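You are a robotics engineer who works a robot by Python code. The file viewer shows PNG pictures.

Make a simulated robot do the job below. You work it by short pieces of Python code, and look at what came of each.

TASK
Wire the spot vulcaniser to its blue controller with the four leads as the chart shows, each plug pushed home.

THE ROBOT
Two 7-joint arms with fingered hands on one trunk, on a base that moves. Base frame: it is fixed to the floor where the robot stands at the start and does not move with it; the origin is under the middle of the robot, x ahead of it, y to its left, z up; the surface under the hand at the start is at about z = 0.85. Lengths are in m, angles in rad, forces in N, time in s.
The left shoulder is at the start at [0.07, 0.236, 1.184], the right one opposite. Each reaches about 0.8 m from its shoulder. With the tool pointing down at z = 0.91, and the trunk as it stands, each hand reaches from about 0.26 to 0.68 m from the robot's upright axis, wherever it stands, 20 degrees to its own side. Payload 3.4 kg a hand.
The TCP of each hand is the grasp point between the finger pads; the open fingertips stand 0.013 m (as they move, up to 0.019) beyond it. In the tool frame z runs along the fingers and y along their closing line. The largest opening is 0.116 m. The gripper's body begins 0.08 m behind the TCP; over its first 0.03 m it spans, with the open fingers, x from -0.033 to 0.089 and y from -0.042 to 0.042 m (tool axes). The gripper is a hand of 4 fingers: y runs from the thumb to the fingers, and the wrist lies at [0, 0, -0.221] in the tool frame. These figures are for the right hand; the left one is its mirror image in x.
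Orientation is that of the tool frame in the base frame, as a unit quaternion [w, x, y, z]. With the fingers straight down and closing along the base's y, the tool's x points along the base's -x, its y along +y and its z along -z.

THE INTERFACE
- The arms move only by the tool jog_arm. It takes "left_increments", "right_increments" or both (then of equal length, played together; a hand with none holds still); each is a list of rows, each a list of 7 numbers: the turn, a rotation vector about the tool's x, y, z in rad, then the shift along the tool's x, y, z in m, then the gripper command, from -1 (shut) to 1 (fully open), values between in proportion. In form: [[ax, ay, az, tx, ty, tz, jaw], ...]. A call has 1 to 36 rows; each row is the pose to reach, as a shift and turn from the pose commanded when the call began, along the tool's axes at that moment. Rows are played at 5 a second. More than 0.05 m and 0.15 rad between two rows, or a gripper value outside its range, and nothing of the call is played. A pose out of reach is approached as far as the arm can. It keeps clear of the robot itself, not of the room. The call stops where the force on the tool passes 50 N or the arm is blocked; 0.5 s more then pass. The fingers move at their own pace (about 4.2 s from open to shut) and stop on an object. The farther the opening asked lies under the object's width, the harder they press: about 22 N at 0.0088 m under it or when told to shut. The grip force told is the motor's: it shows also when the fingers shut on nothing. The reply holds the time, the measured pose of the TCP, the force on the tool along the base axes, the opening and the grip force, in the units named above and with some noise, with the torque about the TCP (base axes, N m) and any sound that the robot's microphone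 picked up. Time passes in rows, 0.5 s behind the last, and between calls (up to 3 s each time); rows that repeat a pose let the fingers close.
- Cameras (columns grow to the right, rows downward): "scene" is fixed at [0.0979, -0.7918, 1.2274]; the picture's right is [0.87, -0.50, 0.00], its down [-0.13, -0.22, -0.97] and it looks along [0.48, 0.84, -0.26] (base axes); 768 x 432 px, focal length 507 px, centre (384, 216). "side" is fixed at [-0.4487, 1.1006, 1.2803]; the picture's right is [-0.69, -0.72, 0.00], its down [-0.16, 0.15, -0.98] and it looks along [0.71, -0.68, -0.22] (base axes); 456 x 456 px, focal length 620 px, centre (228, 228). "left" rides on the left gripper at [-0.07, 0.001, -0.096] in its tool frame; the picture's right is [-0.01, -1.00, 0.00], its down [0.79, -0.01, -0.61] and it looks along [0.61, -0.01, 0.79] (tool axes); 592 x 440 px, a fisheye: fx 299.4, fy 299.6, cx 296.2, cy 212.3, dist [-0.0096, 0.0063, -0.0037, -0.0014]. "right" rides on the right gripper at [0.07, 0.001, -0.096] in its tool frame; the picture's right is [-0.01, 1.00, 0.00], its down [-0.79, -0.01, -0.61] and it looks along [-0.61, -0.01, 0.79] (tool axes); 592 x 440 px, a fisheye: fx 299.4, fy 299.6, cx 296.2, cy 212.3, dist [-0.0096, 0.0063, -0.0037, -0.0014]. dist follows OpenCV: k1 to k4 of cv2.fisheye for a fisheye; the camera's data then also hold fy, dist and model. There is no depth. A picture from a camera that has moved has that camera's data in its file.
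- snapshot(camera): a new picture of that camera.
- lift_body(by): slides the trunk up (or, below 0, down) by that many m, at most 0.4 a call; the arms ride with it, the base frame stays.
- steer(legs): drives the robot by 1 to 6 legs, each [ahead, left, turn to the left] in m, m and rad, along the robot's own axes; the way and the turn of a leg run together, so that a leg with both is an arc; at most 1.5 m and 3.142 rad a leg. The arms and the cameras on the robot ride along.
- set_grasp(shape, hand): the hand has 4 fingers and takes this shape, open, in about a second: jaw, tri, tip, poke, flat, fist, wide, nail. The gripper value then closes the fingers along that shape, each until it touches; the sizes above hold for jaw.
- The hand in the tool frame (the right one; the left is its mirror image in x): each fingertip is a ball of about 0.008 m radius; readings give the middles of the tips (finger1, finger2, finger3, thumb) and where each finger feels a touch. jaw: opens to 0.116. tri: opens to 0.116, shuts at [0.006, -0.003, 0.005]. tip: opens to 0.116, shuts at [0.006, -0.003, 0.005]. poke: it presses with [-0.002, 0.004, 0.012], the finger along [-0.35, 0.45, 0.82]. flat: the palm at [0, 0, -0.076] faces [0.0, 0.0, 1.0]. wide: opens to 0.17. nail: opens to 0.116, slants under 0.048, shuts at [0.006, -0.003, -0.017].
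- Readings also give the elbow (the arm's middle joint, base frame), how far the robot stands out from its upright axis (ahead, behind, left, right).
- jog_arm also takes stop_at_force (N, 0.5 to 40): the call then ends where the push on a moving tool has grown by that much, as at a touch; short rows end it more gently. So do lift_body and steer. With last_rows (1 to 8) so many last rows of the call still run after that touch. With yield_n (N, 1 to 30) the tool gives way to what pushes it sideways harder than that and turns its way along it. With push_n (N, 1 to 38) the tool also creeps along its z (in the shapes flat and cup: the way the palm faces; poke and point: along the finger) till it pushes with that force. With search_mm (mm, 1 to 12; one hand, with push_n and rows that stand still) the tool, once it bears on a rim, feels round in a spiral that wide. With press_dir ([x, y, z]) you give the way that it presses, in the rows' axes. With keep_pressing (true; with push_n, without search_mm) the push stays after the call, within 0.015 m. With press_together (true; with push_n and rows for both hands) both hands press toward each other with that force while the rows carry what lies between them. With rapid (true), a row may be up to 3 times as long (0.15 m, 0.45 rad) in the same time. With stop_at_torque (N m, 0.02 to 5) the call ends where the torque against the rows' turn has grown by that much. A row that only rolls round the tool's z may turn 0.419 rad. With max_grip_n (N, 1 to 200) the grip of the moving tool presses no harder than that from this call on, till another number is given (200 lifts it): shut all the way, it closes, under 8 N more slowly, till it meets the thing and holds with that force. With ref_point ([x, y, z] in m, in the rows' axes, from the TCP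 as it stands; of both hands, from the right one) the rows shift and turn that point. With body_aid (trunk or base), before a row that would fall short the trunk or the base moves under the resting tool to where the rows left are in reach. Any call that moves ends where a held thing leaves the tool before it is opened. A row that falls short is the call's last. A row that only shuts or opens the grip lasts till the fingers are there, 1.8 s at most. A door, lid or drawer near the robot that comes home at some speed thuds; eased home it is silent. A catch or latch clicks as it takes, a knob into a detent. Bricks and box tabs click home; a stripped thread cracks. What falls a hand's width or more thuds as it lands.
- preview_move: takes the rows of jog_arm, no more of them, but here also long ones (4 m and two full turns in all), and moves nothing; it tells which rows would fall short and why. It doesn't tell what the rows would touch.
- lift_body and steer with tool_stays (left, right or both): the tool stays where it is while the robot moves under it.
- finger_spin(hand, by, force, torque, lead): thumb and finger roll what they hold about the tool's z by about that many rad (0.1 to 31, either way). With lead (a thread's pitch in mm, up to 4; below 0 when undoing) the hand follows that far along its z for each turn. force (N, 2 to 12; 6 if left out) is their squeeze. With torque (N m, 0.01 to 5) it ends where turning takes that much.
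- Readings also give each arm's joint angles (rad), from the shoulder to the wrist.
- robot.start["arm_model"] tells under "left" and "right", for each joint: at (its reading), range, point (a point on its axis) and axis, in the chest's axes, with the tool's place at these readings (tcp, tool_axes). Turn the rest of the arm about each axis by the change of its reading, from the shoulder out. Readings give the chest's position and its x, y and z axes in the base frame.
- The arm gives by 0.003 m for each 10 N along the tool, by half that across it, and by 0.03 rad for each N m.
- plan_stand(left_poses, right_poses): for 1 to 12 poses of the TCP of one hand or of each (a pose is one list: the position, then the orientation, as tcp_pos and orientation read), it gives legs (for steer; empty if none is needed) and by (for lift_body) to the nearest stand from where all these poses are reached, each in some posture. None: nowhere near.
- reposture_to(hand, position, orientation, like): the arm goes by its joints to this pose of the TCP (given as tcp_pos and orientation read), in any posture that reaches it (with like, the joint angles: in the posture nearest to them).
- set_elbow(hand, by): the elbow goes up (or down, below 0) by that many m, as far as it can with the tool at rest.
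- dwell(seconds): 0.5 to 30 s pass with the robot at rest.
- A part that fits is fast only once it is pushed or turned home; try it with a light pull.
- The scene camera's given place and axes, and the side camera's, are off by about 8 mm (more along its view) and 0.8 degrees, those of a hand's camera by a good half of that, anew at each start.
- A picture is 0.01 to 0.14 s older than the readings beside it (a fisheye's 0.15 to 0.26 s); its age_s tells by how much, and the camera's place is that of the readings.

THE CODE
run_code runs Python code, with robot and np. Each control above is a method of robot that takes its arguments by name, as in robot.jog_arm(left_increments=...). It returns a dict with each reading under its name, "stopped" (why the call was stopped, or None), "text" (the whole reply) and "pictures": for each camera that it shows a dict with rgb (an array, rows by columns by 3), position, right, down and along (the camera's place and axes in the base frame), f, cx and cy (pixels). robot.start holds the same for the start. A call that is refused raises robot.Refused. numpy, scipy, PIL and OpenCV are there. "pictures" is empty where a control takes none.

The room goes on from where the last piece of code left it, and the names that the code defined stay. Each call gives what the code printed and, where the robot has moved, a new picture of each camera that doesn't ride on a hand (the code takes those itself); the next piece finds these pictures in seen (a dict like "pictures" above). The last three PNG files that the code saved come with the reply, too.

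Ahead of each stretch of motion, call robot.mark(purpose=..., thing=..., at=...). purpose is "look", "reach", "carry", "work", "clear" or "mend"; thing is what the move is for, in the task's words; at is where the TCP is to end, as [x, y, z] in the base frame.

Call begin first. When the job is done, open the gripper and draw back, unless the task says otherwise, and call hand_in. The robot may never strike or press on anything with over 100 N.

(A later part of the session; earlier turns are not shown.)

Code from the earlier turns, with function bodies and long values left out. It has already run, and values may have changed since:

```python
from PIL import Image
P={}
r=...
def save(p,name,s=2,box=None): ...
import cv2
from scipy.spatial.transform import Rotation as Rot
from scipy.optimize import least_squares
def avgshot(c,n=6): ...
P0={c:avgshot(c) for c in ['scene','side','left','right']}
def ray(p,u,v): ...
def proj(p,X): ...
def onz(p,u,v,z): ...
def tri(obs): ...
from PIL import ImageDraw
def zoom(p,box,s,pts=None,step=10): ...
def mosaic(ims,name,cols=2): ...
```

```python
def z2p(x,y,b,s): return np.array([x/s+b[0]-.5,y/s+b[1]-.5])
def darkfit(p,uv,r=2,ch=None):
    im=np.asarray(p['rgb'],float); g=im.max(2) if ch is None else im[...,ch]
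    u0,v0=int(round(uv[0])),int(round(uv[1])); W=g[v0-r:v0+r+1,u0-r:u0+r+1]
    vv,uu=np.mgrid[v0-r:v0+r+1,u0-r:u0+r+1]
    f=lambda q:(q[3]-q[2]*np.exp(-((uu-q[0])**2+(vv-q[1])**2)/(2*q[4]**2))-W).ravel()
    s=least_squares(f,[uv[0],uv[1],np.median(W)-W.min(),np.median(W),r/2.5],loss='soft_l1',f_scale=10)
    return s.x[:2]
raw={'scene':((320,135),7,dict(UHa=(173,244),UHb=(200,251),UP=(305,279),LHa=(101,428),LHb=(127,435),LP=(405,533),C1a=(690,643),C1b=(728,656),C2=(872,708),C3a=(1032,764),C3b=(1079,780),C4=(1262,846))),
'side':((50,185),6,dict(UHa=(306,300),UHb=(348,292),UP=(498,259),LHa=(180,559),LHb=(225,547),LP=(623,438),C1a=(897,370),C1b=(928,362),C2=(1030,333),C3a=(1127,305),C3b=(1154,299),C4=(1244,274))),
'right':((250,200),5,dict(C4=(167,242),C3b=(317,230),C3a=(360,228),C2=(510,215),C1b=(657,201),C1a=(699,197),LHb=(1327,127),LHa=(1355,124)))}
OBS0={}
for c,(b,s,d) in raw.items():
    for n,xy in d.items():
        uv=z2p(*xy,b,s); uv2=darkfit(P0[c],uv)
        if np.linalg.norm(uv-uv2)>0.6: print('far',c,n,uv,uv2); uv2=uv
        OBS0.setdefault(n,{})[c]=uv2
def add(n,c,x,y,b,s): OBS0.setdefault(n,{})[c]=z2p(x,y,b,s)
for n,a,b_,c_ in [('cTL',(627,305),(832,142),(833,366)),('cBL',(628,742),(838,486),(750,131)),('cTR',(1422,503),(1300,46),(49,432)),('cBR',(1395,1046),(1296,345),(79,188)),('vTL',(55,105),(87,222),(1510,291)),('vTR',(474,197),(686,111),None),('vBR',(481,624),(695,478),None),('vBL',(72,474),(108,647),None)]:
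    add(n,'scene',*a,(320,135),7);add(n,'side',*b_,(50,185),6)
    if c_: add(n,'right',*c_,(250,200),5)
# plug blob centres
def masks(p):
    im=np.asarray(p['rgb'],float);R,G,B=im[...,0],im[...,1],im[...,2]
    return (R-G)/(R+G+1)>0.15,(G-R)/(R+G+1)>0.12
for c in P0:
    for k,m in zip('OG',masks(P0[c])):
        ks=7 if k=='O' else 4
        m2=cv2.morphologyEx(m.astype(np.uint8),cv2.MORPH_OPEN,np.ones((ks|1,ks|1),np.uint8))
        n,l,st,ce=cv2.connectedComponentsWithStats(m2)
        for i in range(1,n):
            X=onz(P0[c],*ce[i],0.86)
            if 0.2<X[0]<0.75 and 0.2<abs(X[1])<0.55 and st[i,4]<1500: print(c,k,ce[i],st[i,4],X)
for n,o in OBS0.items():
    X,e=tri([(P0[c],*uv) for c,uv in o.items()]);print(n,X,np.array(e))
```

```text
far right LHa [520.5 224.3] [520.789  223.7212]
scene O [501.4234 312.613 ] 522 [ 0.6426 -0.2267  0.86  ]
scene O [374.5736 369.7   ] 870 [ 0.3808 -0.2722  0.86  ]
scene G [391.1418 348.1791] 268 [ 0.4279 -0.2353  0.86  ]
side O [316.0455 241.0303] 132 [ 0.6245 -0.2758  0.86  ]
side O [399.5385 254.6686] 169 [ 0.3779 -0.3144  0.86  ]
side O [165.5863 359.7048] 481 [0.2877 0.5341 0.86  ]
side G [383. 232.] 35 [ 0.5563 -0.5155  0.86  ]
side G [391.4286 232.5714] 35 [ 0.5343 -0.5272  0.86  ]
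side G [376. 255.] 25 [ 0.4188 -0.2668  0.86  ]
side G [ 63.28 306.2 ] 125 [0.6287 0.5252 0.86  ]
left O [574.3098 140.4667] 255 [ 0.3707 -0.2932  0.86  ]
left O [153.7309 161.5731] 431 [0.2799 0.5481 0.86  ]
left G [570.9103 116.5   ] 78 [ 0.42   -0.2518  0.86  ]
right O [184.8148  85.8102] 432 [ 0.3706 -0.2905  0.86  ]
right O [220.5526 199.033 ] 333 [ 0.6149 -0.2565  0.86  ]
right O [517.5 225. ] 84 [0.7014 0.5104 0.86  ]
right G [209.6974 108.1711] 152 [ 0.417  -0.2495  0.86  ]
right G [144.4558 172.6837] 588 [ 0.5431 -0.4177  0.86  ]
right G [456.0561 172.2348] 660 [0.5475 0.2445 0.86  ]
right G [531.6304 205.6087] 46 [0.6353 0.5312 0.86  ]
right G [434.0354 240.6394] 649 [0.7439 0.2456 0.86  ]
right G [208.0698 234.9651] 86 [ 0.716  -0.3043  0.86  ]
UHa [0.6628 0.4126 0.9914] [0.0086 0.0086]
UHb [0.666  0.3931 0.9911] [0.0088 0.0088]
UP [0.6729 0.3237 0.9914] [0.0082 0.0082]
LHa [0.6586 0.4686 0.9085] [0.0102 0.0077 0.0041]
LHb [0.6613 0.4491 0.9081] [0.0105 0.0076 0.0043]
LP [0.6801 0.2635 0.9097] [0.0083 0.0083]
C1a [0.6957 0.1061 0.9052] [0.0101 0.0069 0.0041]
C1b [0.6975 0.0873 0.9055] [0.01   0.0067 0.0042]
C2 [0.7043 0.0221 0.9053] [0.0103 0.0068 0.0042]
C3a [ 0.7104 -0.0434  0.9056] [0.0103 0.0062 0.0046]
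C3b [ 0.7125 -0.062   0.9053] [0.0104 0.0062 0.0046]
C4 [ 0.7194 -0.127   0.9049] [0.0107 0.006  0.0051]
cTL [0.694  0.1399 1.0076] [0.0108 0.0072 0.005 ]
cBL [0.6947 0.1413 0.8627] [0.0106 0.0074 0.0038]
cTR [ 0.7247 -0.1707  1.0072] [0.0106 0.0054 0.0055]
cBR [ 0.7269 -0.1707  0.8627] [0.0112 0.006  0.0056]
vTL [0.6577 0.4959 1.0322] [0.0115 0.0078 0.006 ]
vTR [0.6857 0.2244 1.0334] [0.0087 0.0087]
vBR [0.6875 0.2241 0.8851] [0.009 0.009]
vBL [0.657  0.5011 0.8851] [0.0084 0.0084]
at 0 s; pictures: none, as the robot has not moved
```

```python
def addt(c,b,s,off,d):
    for n,(x,y) in d.items(): add(n,c,x-off[0],y-off[1],b,s)
addt('scene',(345,330),9,(0,0),dict(ARn=(378,513),ARf=(490,462),ARe=(140,257),BRt=(555,263),BRe=(298,84)))
addt('scene',(470,280),9,(720,0),dict(CRn=(1168,390),CRf=(1236,356),CRe=(868,241)))
addt('scene',(540,280),9,(0,630),dict(DRt=(490,981),DRe=(163,855)))
addt('scene',(165,195),6.5,(720,630),dict(ALe=(880,830),BLe=(990,799),CLe=(1338,749)))
addt('side',(40,290),9,(0,0),dict(DLt=(80,186),DLe=(331,115),CLf=(258,433),CLn=(320,457),CLe=(573,336)))
addt('side',(105,325),9,(720,0),dict(BLt=(767,387),BLe=(1052,269),ALf=(1061,376),ALn=(1134,404),ALe=(1390,259)))
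addt('side',(275,210),9,(0,630),dict(DRe=(170,860),CRe=(333,927)))
addt('side',(350,225),9,(720,630),dict(BRe=(905,928),ARe=(1130,920)))
addt('right',(155,60),9,(0,0),dict(ARn=(102,225),ARf=(123,317),ARe=(415,205),BRt=(354,462),BRe=(647,409)))
addt('right',(180,180),9,(720,0),dict(CRn=(940,165),CRf=(968,231),CRe=(1210,156),DRt=(872,504),DRe=(1094,488)))
addt('right',(250,200),5,(0,0),dict(DLe=(1368,35)))
addt('left',(85,25),9,(0,630),dict(CLf=(138,957),CLn=(172,1051),CLe=(455,872)))
addt('left',(105,115),9,(720,630),dict(BLt=(809,859),BLe=(1069,801),ALe=(1296,1030)))
addt('left',(0,0),2,(0,0),dict(BRe=(1123,231),ARe=(1134,279)))
def corr(p,q):
    M=np.stack([p['right'],p['down'],p['along']],1); U,_,V=np.linalg.svd(M);M=U@V
    M2=M@Rot.from_rotvec(q[3:6]).as_matrix(); p2=dict(p); p2['position']=p['position']+M@q[:3]
    p2['right'],p2['down'],p2['along']=M2.T; return p2
cams=['scene','side','left','right']
names=[n for n,o in OBS0.items() if len(o)>1]
X0=np.array([tri([(P0[c],*uv) for c,uv in OBS0[n].items()])[0] for n in names])
def res(x):
    r=[];pp={}
    for i,c in enumerate(cams):
        q=x[6*i:6*i+6];pp[c]=corr(P0[c],q)
        r+=list(q/(np.array([.006,.006,.012,.01,.01,.01])*(1 if i<2 else .5)))
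    X=x[24:].reshape(-1,3);D=dict(zip(names,X))
    for n in names:
        for c,uv in OBS0[n].items(): r+=list((proj(pp[c],D[n])-uv)/(0.2 if n in raw['scene'][2] else 0.6))
    zs=np.array([D[n][2] for n in ['C1a','C1b','C2','C3a','C3b','C4']]);r+=list((zs-zs.mean())/.0003)
    for grp in ['AC','BD']:
        zs=np.array([D[n][2] for n in names if n[0] in grp and n[1] in 'LR']);r+=list((zs-zs.mean())/.0007)
    return np.array(r)
s=least_squares(res,np.r_[np.zeros(24),X0.ravel()],loss='soft_l1')
CQ={c:s.x[6*i:6*i+6] for i,c in enumerate(cams)};print(CQ,np.sqrt(np.mean(s.fun**2)))
PT=dict(zip(names,s.x[24:].reshape(-1,3)))
for n in names: print(n,PT[n])
pc=corr(P0['scene'],CQ['scene'])
zt=(PT['cBL'][2]+PT['cBR'][2])/2
b=onz(pc,*z2p(258,528,(345,330),9),zt);print('bottom',b)
for h in [.02,.022,.024]:
    cs=[onz(pc,*z2p(*xy,(345,330),9),zt+h) for xy in [(108,293),(304,214),(450,320),(252,405)]]
    print(h,cs[3],[np.linalg.norm(cs[i]-cs[i-1]) for i in range(4)])
```

```text
{'scene': array([ 0.0043,  0.004 ,  0.0028, -0.0119, -0.0001,  0.0154]), 'side': array([-0.0002,  0.0034, -0.0015,  0.001 , -0.0023,  0.0049]), 'left': array([ 0.0017,  0.0008,  0.0002, -0.0013,  0.0008,  0.0033]), 'right': array([ 0.0022,  0.0007, -0.0044, -0.0034, -0.0085, -0.0064])} 0.3992953564528593
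UHa [0.6705 0.4103 0.9805]
UHb [0.6736 0.3907 0.9802]
UP [0.6802 0.3211 0.9806]
LHa [0.6643 0.47   0.899 ]
LHb [0.667  0.4505 0.8986]
LP [0.6864 0.2611 0.8986]
C1a [0.7026 0.1055 0.8954]
C1b [0.7045 0.0865 0.8955]
C2 [0.7115 0.0206 0.8955]
C3a [ 0.718  -0.0457  0.8955]
C3b [ 0.72   -0.0645  0.8955]
C4 [ 0.7268 -0.1304  0.8953]
cTL [0.7014 0.1402 0.9987]
cBL [0.7014 0.1408 0.8525]
cTR [ 0.7332 -0.1742  0.9983]
cBR [ 0.7344 -0.1748  0.8527]
vTL [0.6638 0.4977 1.0236]
vTR [0.6929 0.2214 1.0228]
vBR [0.6935 0.2217 0.8738]
vBL [0.6643 0.4996 0.8738]
ARn [ 0.3646 -0.3328  0.8626]
ARf [ 0.3837 -0.3309  0.8627]
ARe [ 0.3664 -0.2632  0.8633]
BRt [ 0.4218 -0.2871  0.8582]
BRe [ 0.4142 -0.2232  0.8587]
CRn [ 0.6141 -0.2982  0.8628]
CRf [ 0.6331 -0.2948  0.8628]
CRe [ 0.6098 -0.23    0.8631]
DRt [ 0.7262 -0.3417  0.8586]
DRe [ 0.7184 -0.2783  0.8585]
ALe [0.2843 0.5139 0.8631]
BLe [0.3327 0.5538 0.8585]
CLe [0.4719 0.5385 0.863 ]
DLe [0.6382 0.4955 0.8583]
CLf [0.4704 0.6087 0.863 ]
CLn [0.4518 0.6055 0.8628]
BLt [0.3266 0.6179 0.8585]
bottom [ 0.3565 -0.315   0.8526]
0.02 [ 0.3554 -0.316   0.8726] [np.float64(0.03492402073556153), np.float64(0.03398616115983254), np.float64(0.03491616369016819), np.float64(0.03364675410032099)]
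0.022 [ 0.354  -0.3188  0.8746] [np.float64(0.034724583666295473), np.float64(0.03379207983029025), np.float64(0.03471677148933564), np.float64(0.03345461098830963)]
0.024 [ 0.3525 -0.3215  0.8766] [np.float64(0.034525146597029384), np.float64(0.033597998500748044), np.float64(0.03451737928850331), np.float64(0.03326246787629811)]
at 0 s; pictures: none, as the robot has not moved
```

```python
robot.mark(purpose='reach',thing='far green lead, its two plugs',at=[0.722,-0.305,0.865])
r=robot.set_grasp(shape='tip',hand='right')
print(r['text'])
p=avgshot('right',2);save(p,'a.png',2)
p=avgshot('side',4);zoom(p,(320,0,430,120),8).save('b.png')
```

```text
clock: 0.9
left_tcp_pos: [0.4325, 0.3019, 1.196]
left_orientation: [0.0, 0.0, 1.0, 0.0]
left_force: [-0.8, 0.5, 0.3]
left_torque: [0.02, 0.01, -0.01]
left_finger_gap: 0.1158
left_finger_force: 0.1
left_shape: jaw
left_fingertips: [[-0.0191, 0.0661, 0.0049], [0.0194, 0.0663, 0.0052], [0.0186, -0.0659, 0.005], [-0.0189, -0.0656, 0.0048]]
left_joint angles: [2.187, 1.031, -1.616, 1.658, 1.95, -2.012, 2.278]
left_elbow: [0.2048, 0.4557, 1.28]
right_tcp_pos: [0.3365, -0.093, 1.2707]
right_orientation: [-0.001, 0.0, 1.0, -0.001]
right_force: [0.0, 0.4, -0.7]
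right_torque: [0.02, 0.01, 0.0]
right_finger_gap: 0.1159
right_finger_force: 0.0
right_shape: tip
right_fingertips: [[0.0189, 0.0662, 0.0047], [-0.0193, 0.0659, 0.0059], [-0.0186, -0.0657, 0.0047], [0.0195, -0.0659, 0.0051]]
right_joint angles: [2.258, 0.532, -1.353, 1.672, 2.285, -2.009, -0.197]
right_elbow: [0.2549, -0.3515, 1.3489]
trunk travel left (down, up): [-0.691, 0.249]
robot x, y, heading: [0.0006, 0.0015, -0.004]
stands out: [0.527, 0.263, 0.522, 0.418]
chest position: [0.0034, 0.0007, 1.1838]
chest axes: [[1.0, 0.0, -0.0024], [0.0, 1.0, -0.0007], [0.0024, 0.0007, 1.0]]
at 1 s; pictures: scene, side, a.png, b.png
```

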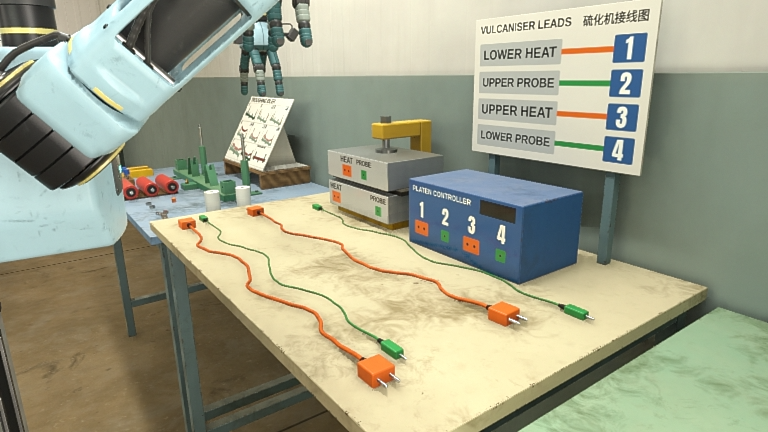

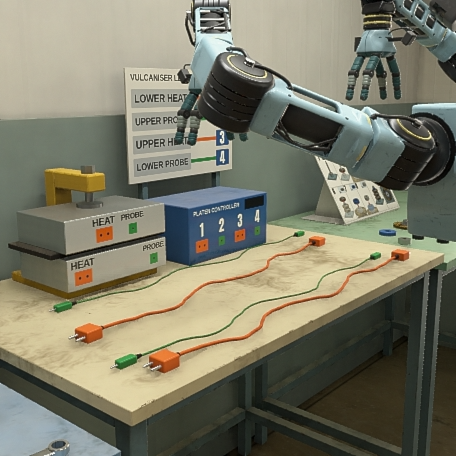

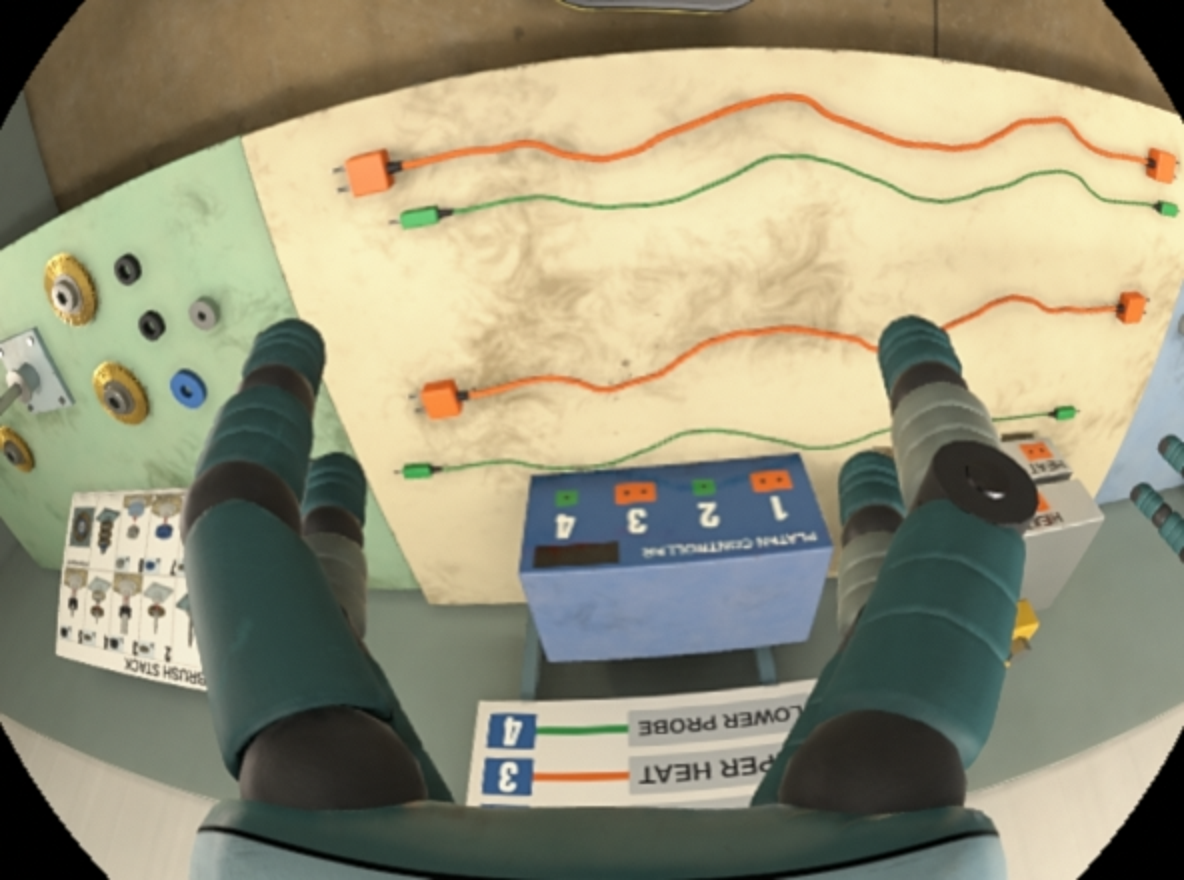

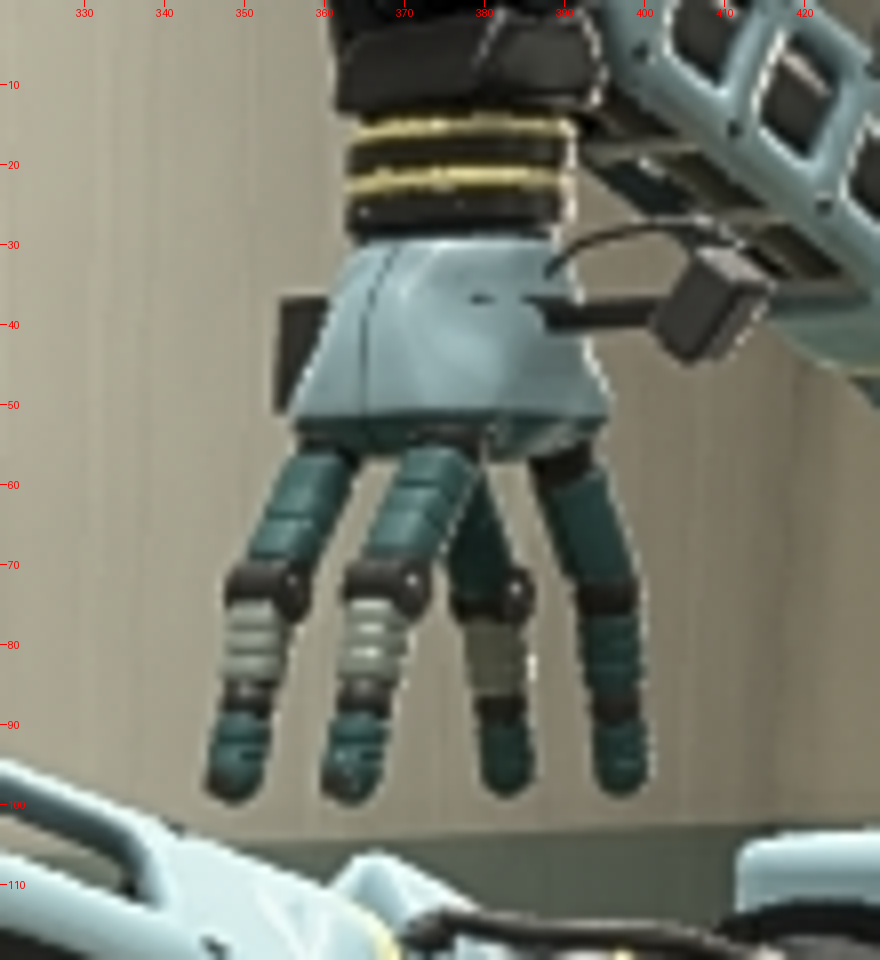

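```python
LAST=r
AM=robot.start['arm_model']
def fk(h,q):
    m=AM[h];R=np.eye(3);t=np.zeros(3);pts=[]
    for i in range(7):
        p=np.array(m['point'][i]);a=np.array(m['axis'][i]);a=a/np.linalg.norm(a)
        pts.append(R@p+t)
        Ri=Rot.from_rotvec(a*(q[i]-m['at'][i])).as_matrix(); t=R@(p-Ri@p)+t;R=R@Ri
    return R@np.array(m['tcp'])+t,R@np.array(m['tool_axes']).T,np.array(pts)
def Rz(a): return Rot.from_euler('z',a).as_matrix()
def Ry(a): return Rot.from_euler('y',a).as_matrix()
def Rtool(h,yaw,tilt):
    B=np.diag([-1.,1,-1]) if h=='right' else np.diag([1.,-1,-1])
    return Rz(yaw)@Ry(-tilt)@B
def quat(R): return np.roll(Rot.from_matrix(R).as_quat(),1)
def qR(q): return Rot.from_quat(np.roll(q,-1)).as_matrix()
def ik(h,p,R,stand,zc=1.184,q0=None):
    Rb=Rz(stand[2]);pc=Rb.T@(p-np.array([stand[0]+.003,stand[1],zc]));Rc=Rb.T@R
    rg=np.array(AM[h]['range']);mid=rg.mean(1);hw=(rg[:,1]-rg[:,0])/2
    def f(q):
        t,Rr,_=fk(h,q);return np.r_[(t-pc)*100,Rot.from_matrix(Rr@Rc.T).as_rotvec()*20,0.1*((q-mid)/hw)**3]
    s=least_squares(f,np.clip(q0 if q0 is not None else [1.2,.6,-1.2,1.5,1.8,-1.3,0],rg[:,0]+.01,rg[:,1]-.01),bounds=(rg[:,0],rg[:,1]),max_nfev=60)
    return s.x,np.linalg.norm(s.fun[:3])/100
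PL={'AR':(.371,-.296,-1.455),'BR':(.418,-.255,-1.452),'CR':(.616,-.261,-1.366),'DR':(.722,-.310,-1.448),'AL':(.281,.546,1.67),'BL':(.33,.586,1.666),'CL':(.467,.571,1.727),'DL':(.635,.528,1.67)}
SK={'C1':(PT['C1a']+PT['C1b'])/2,'C2':PT['C2'],'C3':(PT['C3a']+PT['C3b'])/2,'C4':PT['C4'],'LH':(PT['LHa']+PT['LHb'])/2,'LP':PT['LP'],'UH':(PT['UHa']+PT['UHb'])/2,'UP':PT['UP']}
poses={'left':[],'right':[]}
for tilt in [0,.5]:
  print(tilt)
  for n,(x,y,a) in PL.items():
    h='right' if n[1]=='R' else 'left';R=Rtool(h,a,tilt);p=np.array([x,y,.866])-Rz(a)[:,0]*.02*(tilt==0)
    print(n,*ik(h,p,R,(.12,.09,.1)));
    if tilt==0: poses[h].append(list(p)+list(quat(R)))
  for n,p in SK.items():
    h='right' if n[0]=='C' else 'left';R=Rtool(h,.1,tilt);p=p-Rz(.1)[:,0]*(.02+.02*(tilt==0))
    print(n,*ik(h,p,R,(.12,.09,.1)))
    if tilt==0: poses[h].append(list(p)+list(quat(R)))
print(robot.plan_stand(left_poses=np.array(poses['left']).tolist(),right_poses=np.array(poses['right']).tolist())['text'])
pr=corr(P0['right'],CQ['right']);print([onz(pr,u,v,.852) for u,v in [(121,67),(350,23),(590,56)]],onz(pr,330,5,.2))
ps=corr(P0['side'],CQ['side']);print(tri([(pc,127,225),(ps,408,232)]))
```

```text
0
AR [ 1.1833  2.1173 -1.7287  2.5133  1.2942 -1.1311  0.4239] 0.0029529500501650013
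BR [ 0.4643  1.9094 -1.0052  2.4779  1.3483 -1.0206  0.7146] 8.29985983285958e-06
CR [ 1.1636  1.2454 -1.3794  1.7092  1.4161 -1.398   0.3602] 5.991586283434309e-07
DR [ 1.289   0.8923 -1.4108  0.9733  1.4585 -1.4243  0.0526] 5.459541822241332e-07
AL [ 0.7087  2.1888 -1.4073  2.4645  1.4156 -0.8534  0.3752] 8.971536390340553e-06
BL [ 0.6973  2.0343 -1.2803  2.2423  1.5403 -0.9498  0.2702] 3.485206779669345e-06
CL [ 0.7457  1.501  -1.0178  1.8788  1.4382 -1.3313  0.4346] 6.257899756261282e-07
DL [ 1.3091  0.8739 -1.4675  1.1763  1.4548 -1.4182  0.3019] 5.331163322946968e-07
C1 [ 1.4645  0.2547 -1.6313  1.1873  1.509  -1.4536 -0.6315] 6.379537356884817e-07
C2 [ 1.4677  0.4803 -1.6324  1.3372  1.5079 -1.4457 -0.7072] 4.775150672107171e-07
C3 [ 1.4533  0.675  -1.6097  1.4081  1.499  -1.4476 -0.8315] 5.195041213864518e-07
C4 [ 1.4263  0.8307 -1.5702  1.4017  1.4929 -1.4523 -0.9952] 5.744416678042896e-07
LH [ 1.419   0.899  -1.5513  1.3883  1.4974 -1.4578 -1.0782] 6.073491453062232e-07
LP [ 1.4763  0.4508 -1.6366  1.3288  1.5157 -1.4477 -0.6866] 4.79779500812863e-07
UH [ 1.6774  0.8036 -1.6749  1.4476  1.6495 -1.5544 -0.9314] 8.207250686575661e-07
UP [ 1.6878  0.6214 -1.6898  1.4255  1.6745 -1.5358 -0.7742] 7.233214707300742e-07
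0.5
AR [ 1.8627  1.7764 -2.4827  2.5133  0.7559 -1.7124  0.88  ] 0.021093110143724253
BR [ 1.3015  1.5024 -1.8778  2.5133  0.8581 -1.7148  1.0956] 0.0031323772068561884
CR [ 1.3389  1.1051 -1.676   1.8156  0.9935 -1.6081  0.6842] 1.3038297513103062e-06
DR [ 1.3254  0.8342 -1.5807  1.1548  1.0202 -1.5038  0.3819] 9.382776701609732e-07
AL [ 1.1     1.8561 -1.7696  2.5133  0.7927 -1.498   0.8601] 0.016386840792887332
BL [ 0.21    1.9308 -0.8969  2.4129  0.9134 -1.2436  0.9292] 6.640655573324676e-06
CL [ 1.1537  1.3402 -1.5116  1.9751  0.9739 -1.6341  0.7608] 1.7776959632963838e-06
DL [ 1.3982  0.7362 -1.7022  1.2393  1.0999 -1.5618  0.5782] 1.0254106934301205e-06
C1 [ 1.323   0.4299 -1.5649  1.633   0.8608 -1.3296 -0.2801] 4.4764170048471373e-07
C2 [ 1.2539  0.6678 -1.4818  1.7648  0.8501 -1.2977 -0.4002] 4.702167909069742e-07
C3 [ 1.1567  0.8805 -1.3635  1.8301  0.873  -1.2397 -0.5622] 4.611355637430275e-07
C4 [ 1.045   1.0551 -1.2274  1.8244  0.9408 -1.1577 -0.7538] 3.5470002999174034e-07
LH [ 1.014   1.1357 -1.1856  1.8105  0.9991 -1.1118 -0.8454] 1.3325604172615056e-06
LP [ 1.2773  0.6347 -1.5026  1.7566  0.8579 -1.3066 -0.3726] 4.72888248082979e-07
UH [ 1.3873  1.0522 -1.3871  1.8933  1.1172 -1.2903 -0.6958] 5.69734889571376e-07
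UP [ 1.4965  0.8403 -1.5156  1.8725  1.0893 -1.3354 -0.4911] 5.835421021713529e-07
legs: [[0.225, 0.075, 0.0]]
by: 0.1
[array([ 0.316 , -0.4276,  0.852 ]), array([ 0.2718, -0.0094,  0.852 ]), array([0.207 , 0.5831, 0.852 ])] [0.215  0.0189 0.2   ]
(array([0.1369, 0.0658, 1.0092]), [np.float64(0.009278641092640105), np.float64(0.009278641092640046)])
at 1 s; pictures: scene, side
```

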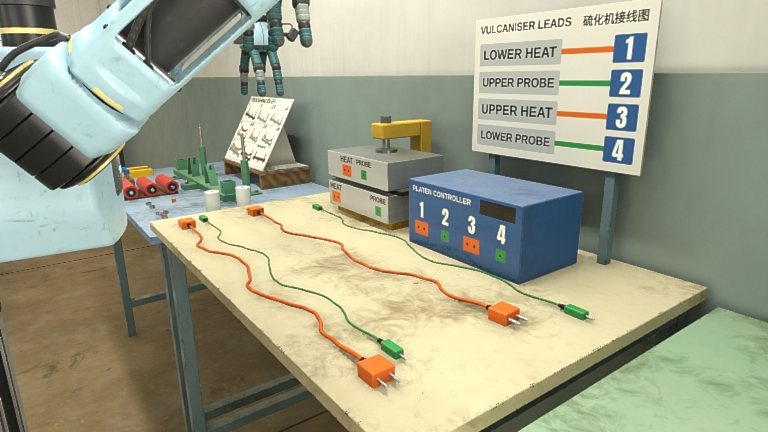

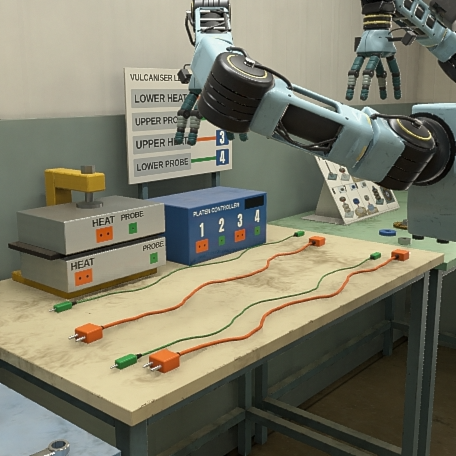

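```python
from scipy.interpolate import PchipInterpolator
def pose(h,r=None):
    r=r or LAST; return np.array(r[h+'_tcp_pos']),qR(np.array(r[h+'_orientation']))
def show(r,hs=('left','right')):
    print('t',r['clock'],'stopped',r['stopped'],{k:v for k,v in r.items() if k not in robot.start and k!='pictures'})
    for h in hs:
        print(h,'p',r[h+'_tcp_pos'],'q',r[h+'_orientation'],'F',r[h+'_force'],'T',r[h+'_torque'],'gap',r[h+'_finger_gap'],r[h+'_finger_force'],'\n   tips',r[h+'_fingertips'],'\n   j',r[h+'_joint angles'],'elb',r[h+'_elbow'])
def J(gap): return float(np.clip(gap/0.116*2-1,-1,1))
JAW={'left':1.,'right':1.}
def mkrows(h,wps,n,ease=True,jend=1.0):
    p0,R0=pose(h);K=[np.zeros(6)]
    for p,R in [w[:2] for w in wps]: K.append(np.r_[Rot.from_matrix(R0.T@R).as_rotvec(),R0.T@(np.array(p)-p0)])
    K=np.array(K);d=np.diff(K,axis=0);L=np.maximum(np.maximum(np.linalg.norm(d[:,3:],axis=1),np.linalg.norm(d[:,:3],axis=1)/3),1e-4)
    s=np.r_[0,np.cumsum(L)];tot=s[-1];s/=tot
    if n is None: return tot
    t=np.arange(1,n+1)/n
    if ease:
        v=np.minimum(1,np.minimum((t-.5/n)/.2,(1-t+.5/n)/.3))+.05;t=np.cumsum(v)/v.sum()
    js=[JAW[h]]
    for w in wps: js.append(w[2] if len(w)>2 else js[-1])
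    return np.c_[PchipInterpolator(s,K)(t),np.interp(t/jend,s,js)].tolist()
def go(T,step=.035,preview=False,nmin=2,hold=0,jend=1.0,quiet=False,**kw):
    global LAST
    n=max(nmin,int(np.ceil(max(mkrows(h,w,None) for h,w in T.items())/step/.75)));n=min(n,36-hold)
    A={h+'_increments':mkrows(h,w,n,jend=jend) for h,w in T.items()}
    for k in A: A[k]+= [A[k][-1]]*hold
    if preview: print(n,robot.preview_move(**A)['text']);return
    r=robot.jog_arm(**A,**kw);LAST=r
    for h in T: JAW[h]=A[h+'_increments'][-1][6]
    if not quiet or r['stopped']: show(r,T.keys())
    return r
LAST=robot.steer(legs=[[0.124,0.084,0.1]]);show(LAST);print(LAST['robot x, y, heading'],LAST['chest position'],LAST['chest axes'])
T={'right':[((0.64,-0.2,1.13),Rtool('right',-1.0,.1),J(.06)),((0.717,-0.275,0.96),Rtool('right',-1.448,.1),J(.036))],
   'left':[((0.59,0.545,1.11),Rtool('left',2.1,0),J(.06)),((0.63,0.56,0.99),Rtool('left',1.67,0),J(.036))]}
go(T,preview=True)
```

```text
t 3.0 stopped None {}
left p [0.5174, 0.4317, 1.1971] q [0.0, -0.05, 0.999, 0.0] F [-0.5, -0.3, 0.4] T [-0.03, -0.02, -0.03] gap 0.1158 0.1 
   tips [[-0.0191, 0.0661, 0.0049], [0.0194, 0.0663, 0.0052], [0.0186, -0.0659, 0.005], [-0.0189, -0.0656, 0.0048]] 
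   j [2.187, 1.033, -1.616, 1.66, 1.95, -2.012, 2.278] elb [0.2788, 0.5628, 1.2759]
right p [0.4613, 0.0303, 1.2727] q [0.0, -0.05, 0.999, 0.0] F [0.3, 0.6, 0.6] T [0.01, 0.0, -0.02] gap 0.1159 0.1 
   tips [[0.0189, 0.0662, 0.0047], [-0.0193, 0.0659, 0.0059], [-0.0186, -0.0657, 0.0047], [0.0195, -0.0659, 0.0051]] 
   j [2.258, 0.534, -1.351, 1.674, 2.285, -2.009, -0.195] elb [0.411, -0.2363, 1.3469]
[0.1211, 0.0879, 0.099] [0.1218, 0.0917, 1.1839] [[0.9951, 0.0989, -0.0016], [-0.099, 0.9951, -0.0003], [0.0016, 0.0004, 1.0]]
22 every row is in reach
left fingertips at the last pose, as now bent (base frame): [[0.698, 0.548, 0.984], [0.694, 0.586, 0.984], [0.563, 0.572, 0.984], [0.566, 0.535, 0.984]]
right fingertips at the last pose, as now bent (base frame): [[0.779, -0.25, 0.952], [0.784, -0.288, 0.956], [0.653, -0.304, 0.956], [0.648, -0.266, 0.952]]
at 3 s; pictures: scene, side
```

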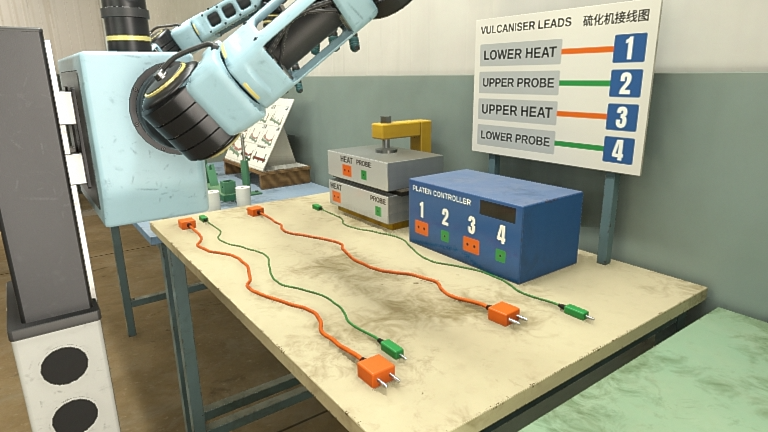

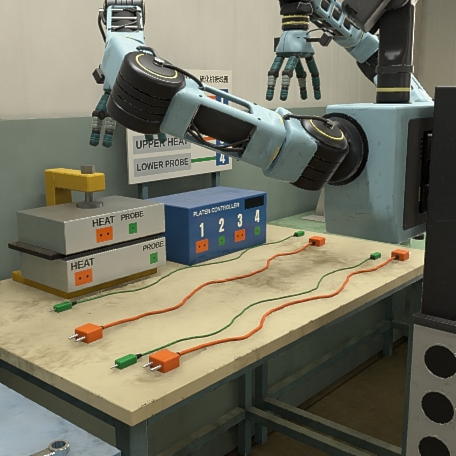

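```python
PICS={'r0':P0['right'],'l0':P0['left'],'scene':P0['scene'],'side':P0['side']}
for k,c in [('r0','right'),('l0','left'),('scene','scene'),('side','side')]: PICS[k]['cam']=c
def shot(c,key=None,n=4):
    p=avgshot(c,n);p['cam']=c
    if c in JAW: p['tcp'],p['R']=pose(c);p['tips']=np.array(LAST[c+'_fingertips'])
    if key: PICS[key]=p
    return p
shot('right','r1');shot('left','l1')
robot.mark(purpose='reach',thing='far green lead, its two plugs',at=[0.717,-0.275,0.96])
go(T,jend=.85)
shot('right','r2');shot('left','l2')
save(PICS['r1'],'a.png',2);save(PICS['r2'],'b.png',2);save(PICS['l2'],'c.png',2)
```

```text
t 9.0 stopped None {"left joints allow a turn about the tool's z of": [3.142, -2.793], "right joints allow a turn about the tool's z of": [2.793, -3.142]}
right p [0.7149, -0.2773, 0.9595] q [0.036, 0.663, 0.747, -0.035] F [-0.3, 0.1, 0.5] T [0.0, -0.03, 0.0] gap 0.0359 0.1 
   tips [[0.0197, 0.0258, 0.0053], [-0.0193, 0.0256, 0.005], [-0.0189, -0.0257, 0.0048], [0.0186, -0.0262, 0.0047]] 
   j [1.906, 0.894, -2.138, 1.183, 1.782, -1.396, 0.201] elb [0.4144, -0.317, 1.2313]
left p [0.631, 0.5593, 0.9882] q [0.0, 0.671, 0.741, -0.001] F [0.7, -0.6, 0.2] T [0.02, 0.0, 0.03] gap 0.0342 0.0 
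   tips [[-0.0187, 0.0263, 0.0046], [0.0192, 0.0259, 0.0047], [0.0193, -0.0263, 0.0045], [-0.0188, -0.0262, 0.0044]] 
   j [1.768, 0.956, -1.799, 1.145, 1.703, -1.557, 0.178] elb [0.3235, 0.5551, 1.2147]
at 9 s; pictures: scene, side, a.png, b.png, c.png
```

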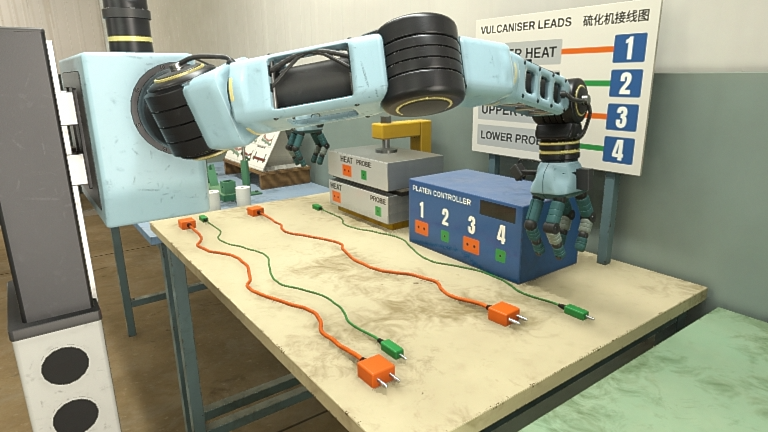

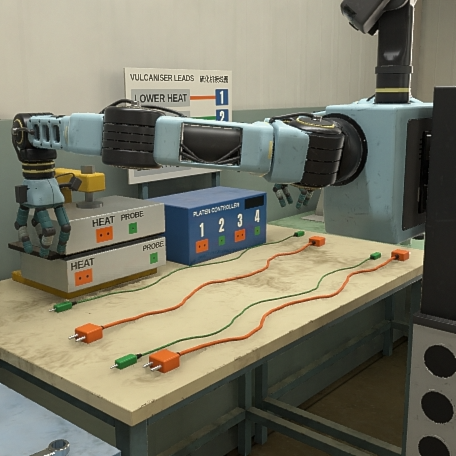

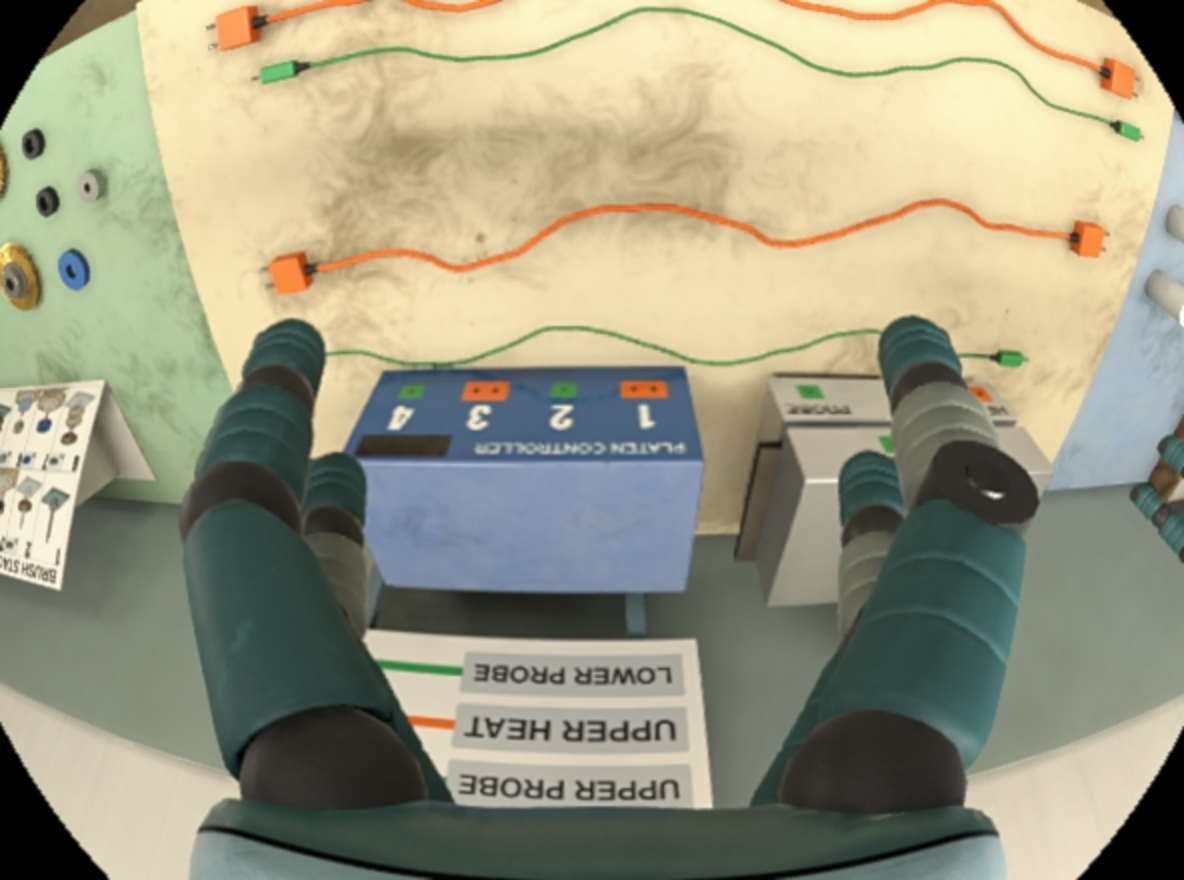

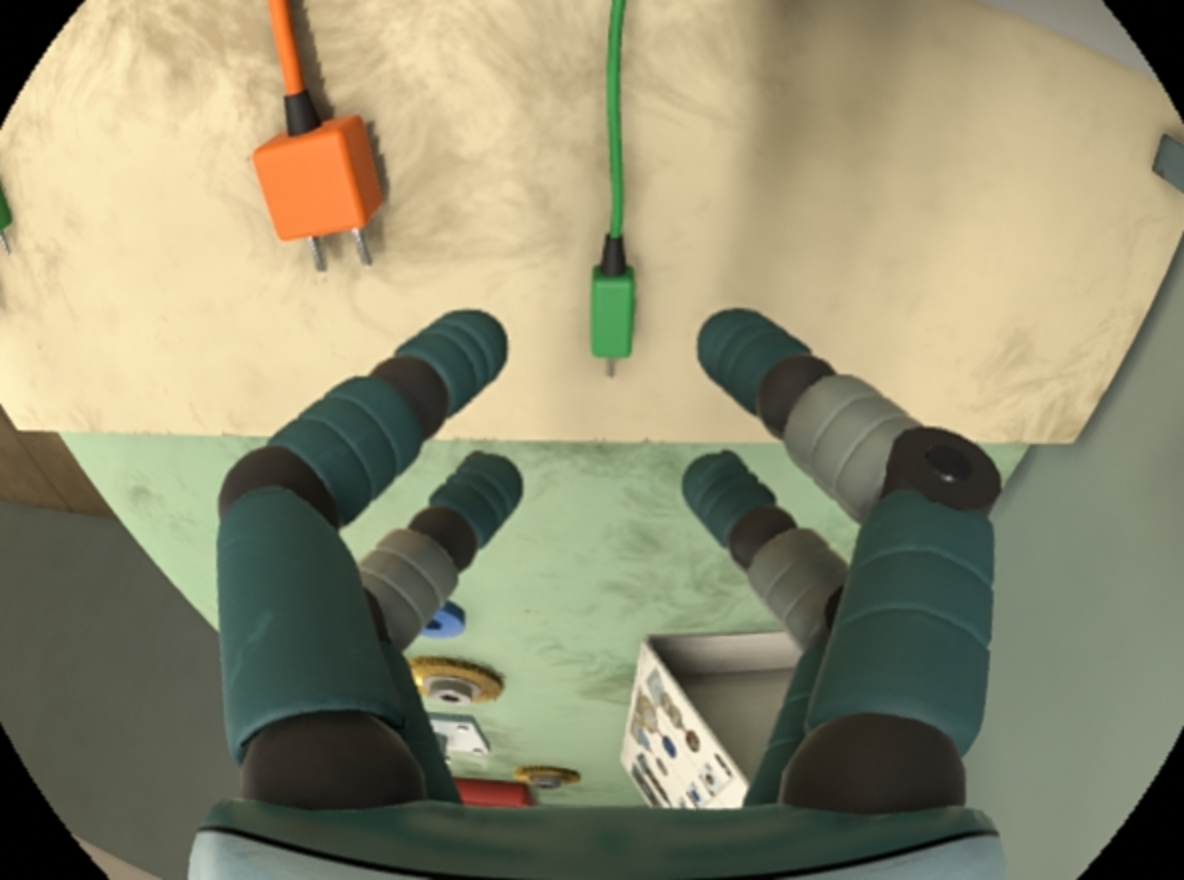

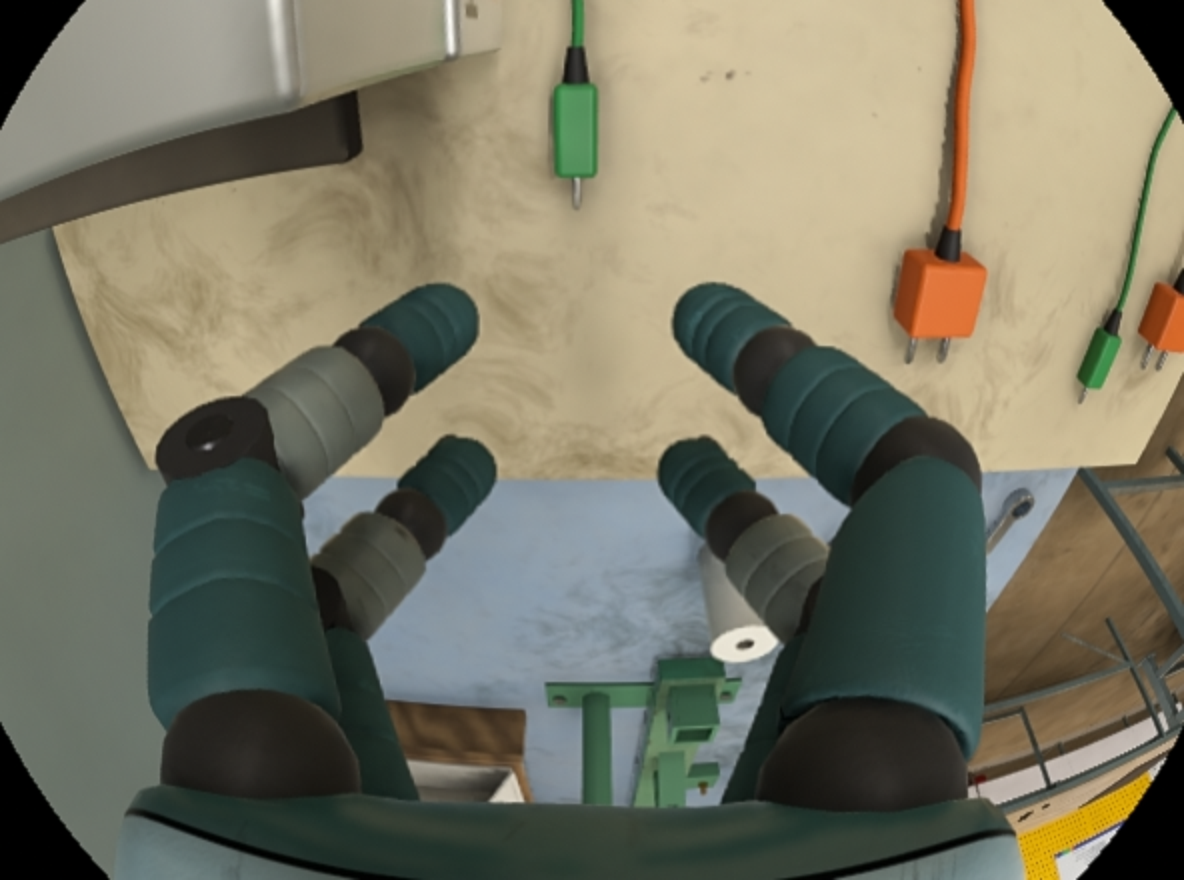

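```python
from scipy.ndimage import map_coordinates
from scipy.spatial import ConvexHull
def camdirs(p,uv):
    uv=np.atleast_2d(uv)
    if p.get('model')=='fisheye':
        x=(uv[:,0]-p['cx'])/p['f']; y=(uv[:,1]-p['cy'])/p['fy']; rd=np.hypot(x,y); k=p['dist']; th=rd
        for i in range(8): th=rd/(1+k[0]*th**2+k[1]*th**4+k[2]*th**6+k[3]*th**8)
        s=np.sin(th)/np.maximum(rd,1e-9); d=np.c_[x*s,y*s,np.cos(th)]
    else: d=np.c_[(uv[:,0]-p['cx'])/p['f'],(uv[:,1]-p['cy'])/p['f'],np.ones(len(uv))]
    return d/np.linalg.norm(d,axis=1)[:,None]
def camM(p): return np.stack([p['right'],p['down'],p['along']],1)
SG=np.array([[a,b,c] for a in(-1,1) for b in(-1,1) for c in(-1,1)],float)
ED=np.array([(i,j) for i in range(8) for j in range(i) if np.abs(SG[i]-SG[j]).sum()==2])
def raybox(o,D,hs):
    C=SG*hs-o;Q=C[None]-(D@C.T)[...,None]*D[:,None]
    A=Q[:,ED[:,0]];B=Q[:,ED[:,1]]-A;t=np.clip(-(A*B).sum(2)/((B*B).sum(2)+1e-15),0,1)
    dout=np.linalg.norm(A+t[...,None]*B,axis=2).min(1)
    N=np.cross(D[:,None],np.eye(3)[None]);N/=np.linalg.norm(N,axis=2)[...,None]+1e-12
    din=(np.abs(N@o)-np.abs(N)@hs).max(1)
    return np.where(din<0,din,dout)
rs=np.random.RandomState(0);SP=rs.randn(150,3);SP/=np.linalg.norm(SP,axis=1)[:,None]
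DIM={'O':np.array([.036,.035,.021,.002]),'G':np.array([.036,.014,.012,.002])}
def outline(p,R,t,dm,sp=1.5):
    hs=dm[:3]/2-dm[3];X=((SG*hs)[:,None]+SP[None]*dm[3]).reshape(-1,3)@R.T+t
    uv=proj(p,X);H=uv[ConvexHull(uv).vertices];H=np.r_[H,H[:1]];s=np.r_[0,np.cumsum(np.linalg.norm(np.diff(H,axis=0),axis=1))]
    n=int(np.clip(s[-1]/sp,16,140));q=np.arange(n)/n*s[-1];U=np.c_[np.interp(q,s,H[:,0]),np.interp(q,s,H[:,1])]
    Tn=np.roll(U,-1,0)-np.roll(U,1,0);N=np.c_[Tn[:,1],-Tn[:,0]];N/=np.linalg.norm(N,axis=1)[:,None]
    return U,N
def samp(p,U): return np.stack([map_coordinates(np.asarray(p['rgb'],float)[...,k],[U[...,1],U[...,0]],order=3,mode='nearest') for k in range(3)],-1)
def iscol(c,k):
    R,G,B=c[...,0],c[...,1],c[...,2]
    return ((R-G)/(R+G+1)>.17)&(R>70) if k=='O' else ((G-R)/(R+G+1)>.17)&((G-B)/(G+B+1)>.13)&(G>45)
def edges(p,R,t,k,w=3.):
    U,N=outline(p,R,t,DIM[k]);ss=np.arange(-w-2.5,w+2.51,.1);Pr=samp(p,U[:,None]+N[:,None]*ss[None,:,None])
    g=np.linalg.norm(Pr[:,10:]-Pr[:,:-10],axis=2);out=[];hh,ww=p['rgb'].shape[:2]
    for i in range(len(U)):
        idx=np.arange(25,len(ss)-25);ok=iscol(Pr[i,idx-15],k)&~iscol(Pr[i,idx+25],k)
        if not ok.any(): continue
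        j=idx[np.argmax(g[i,idx-5]*ok)];co=Pr[i,j+25]
        if g[i,j-5]<max(g[i,j-6],g[i,j-4]) or g[i,j-5]<8: continue
        if co.max()<85 or (co[0]<.75*co[1] and co[2]<1.2*co[1]): continue
        u=U[i]+N[i]*ss[j]
        if 3<u[0]<ww-4 and 3<u[1]<hh-4: out.append(u)
    return np.array(out).reshape(-1,2)
def silres(p,Dc,R,t,dm):
    o=R.T@(p['position']-t);D=Dc@camM(p).T@R
    return (raybox(o,D,dm[:3]/2-dm[3])-dm[3])/np.linalg.norm(o)*p['f']
kind=lambda n:'O' if n[0] in 'AC' else 'G'
ZT=.852;DQ={}
def cp(k):
    p=PICS[k];return corr(p,CQ[p['cam']]+DQ.get(k,0))
def plpose(n): x,y,a=PL[n];return Rz(a),np.array([x,y,ZT+DIM[kind(n)][2]/2])
def ov(k,R,t,kd,E=None,size=400,extra=None):
    p=cp(k);U,_=outline(p,R,t,DIM[kd]);c=U.mean(0);hw=int(np.ptp(U,axis=0).max()*.95)+3
    b=(int(c[0])-hw,int(c[1])-hw,int(c[0])+hw,int(c[1])+hw);s=size/(2*hw);im=zoom(p,b,s,extra,step=20);d=ImageDraw.Draw(im)
    V=(U+.5-b[:2])*s;d.line([tuple(v) for v in np.r_[V,V[:1]]],fill='blue')
    if E is not None:
        for v in (E+.5-b[:2])*s: d.ellipse([v[0]-1,v[1]-1,v[0]+1,v[1]+1],fill='red')
    d.text((40,size-14),k,fill='black');return im
VIS={'scene':['AR','BR','CR','DR','AL','BL','CL','DL'],'side':['AR','BR','CR','DR','AL','BL','CL','DL'],'r0':['AR','BR','CR','DR','AL','BL','CL','DL'],'l0':['AR','BR','AL','BL','CL'],'r1':['AR','BR','CR','AL','BL','CL','DL'],'l1':['AL','BL','CL'],'r2':['CR','DR'],'l2':['BL','CL','DL']}
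ims=[]
for k in ['r2','l2','r1','l1']:
    for n in VIS[k]: ims.append(ov(k,*plpose(n),kind(n),edges(cp(k),*plpose(n),kind(n),w=6),300))
mosaic(ims,'a.png',5);save(PICS['l1'],'b.png',2)
```

```text
at 9 s; pictures: a.png, b.png
```

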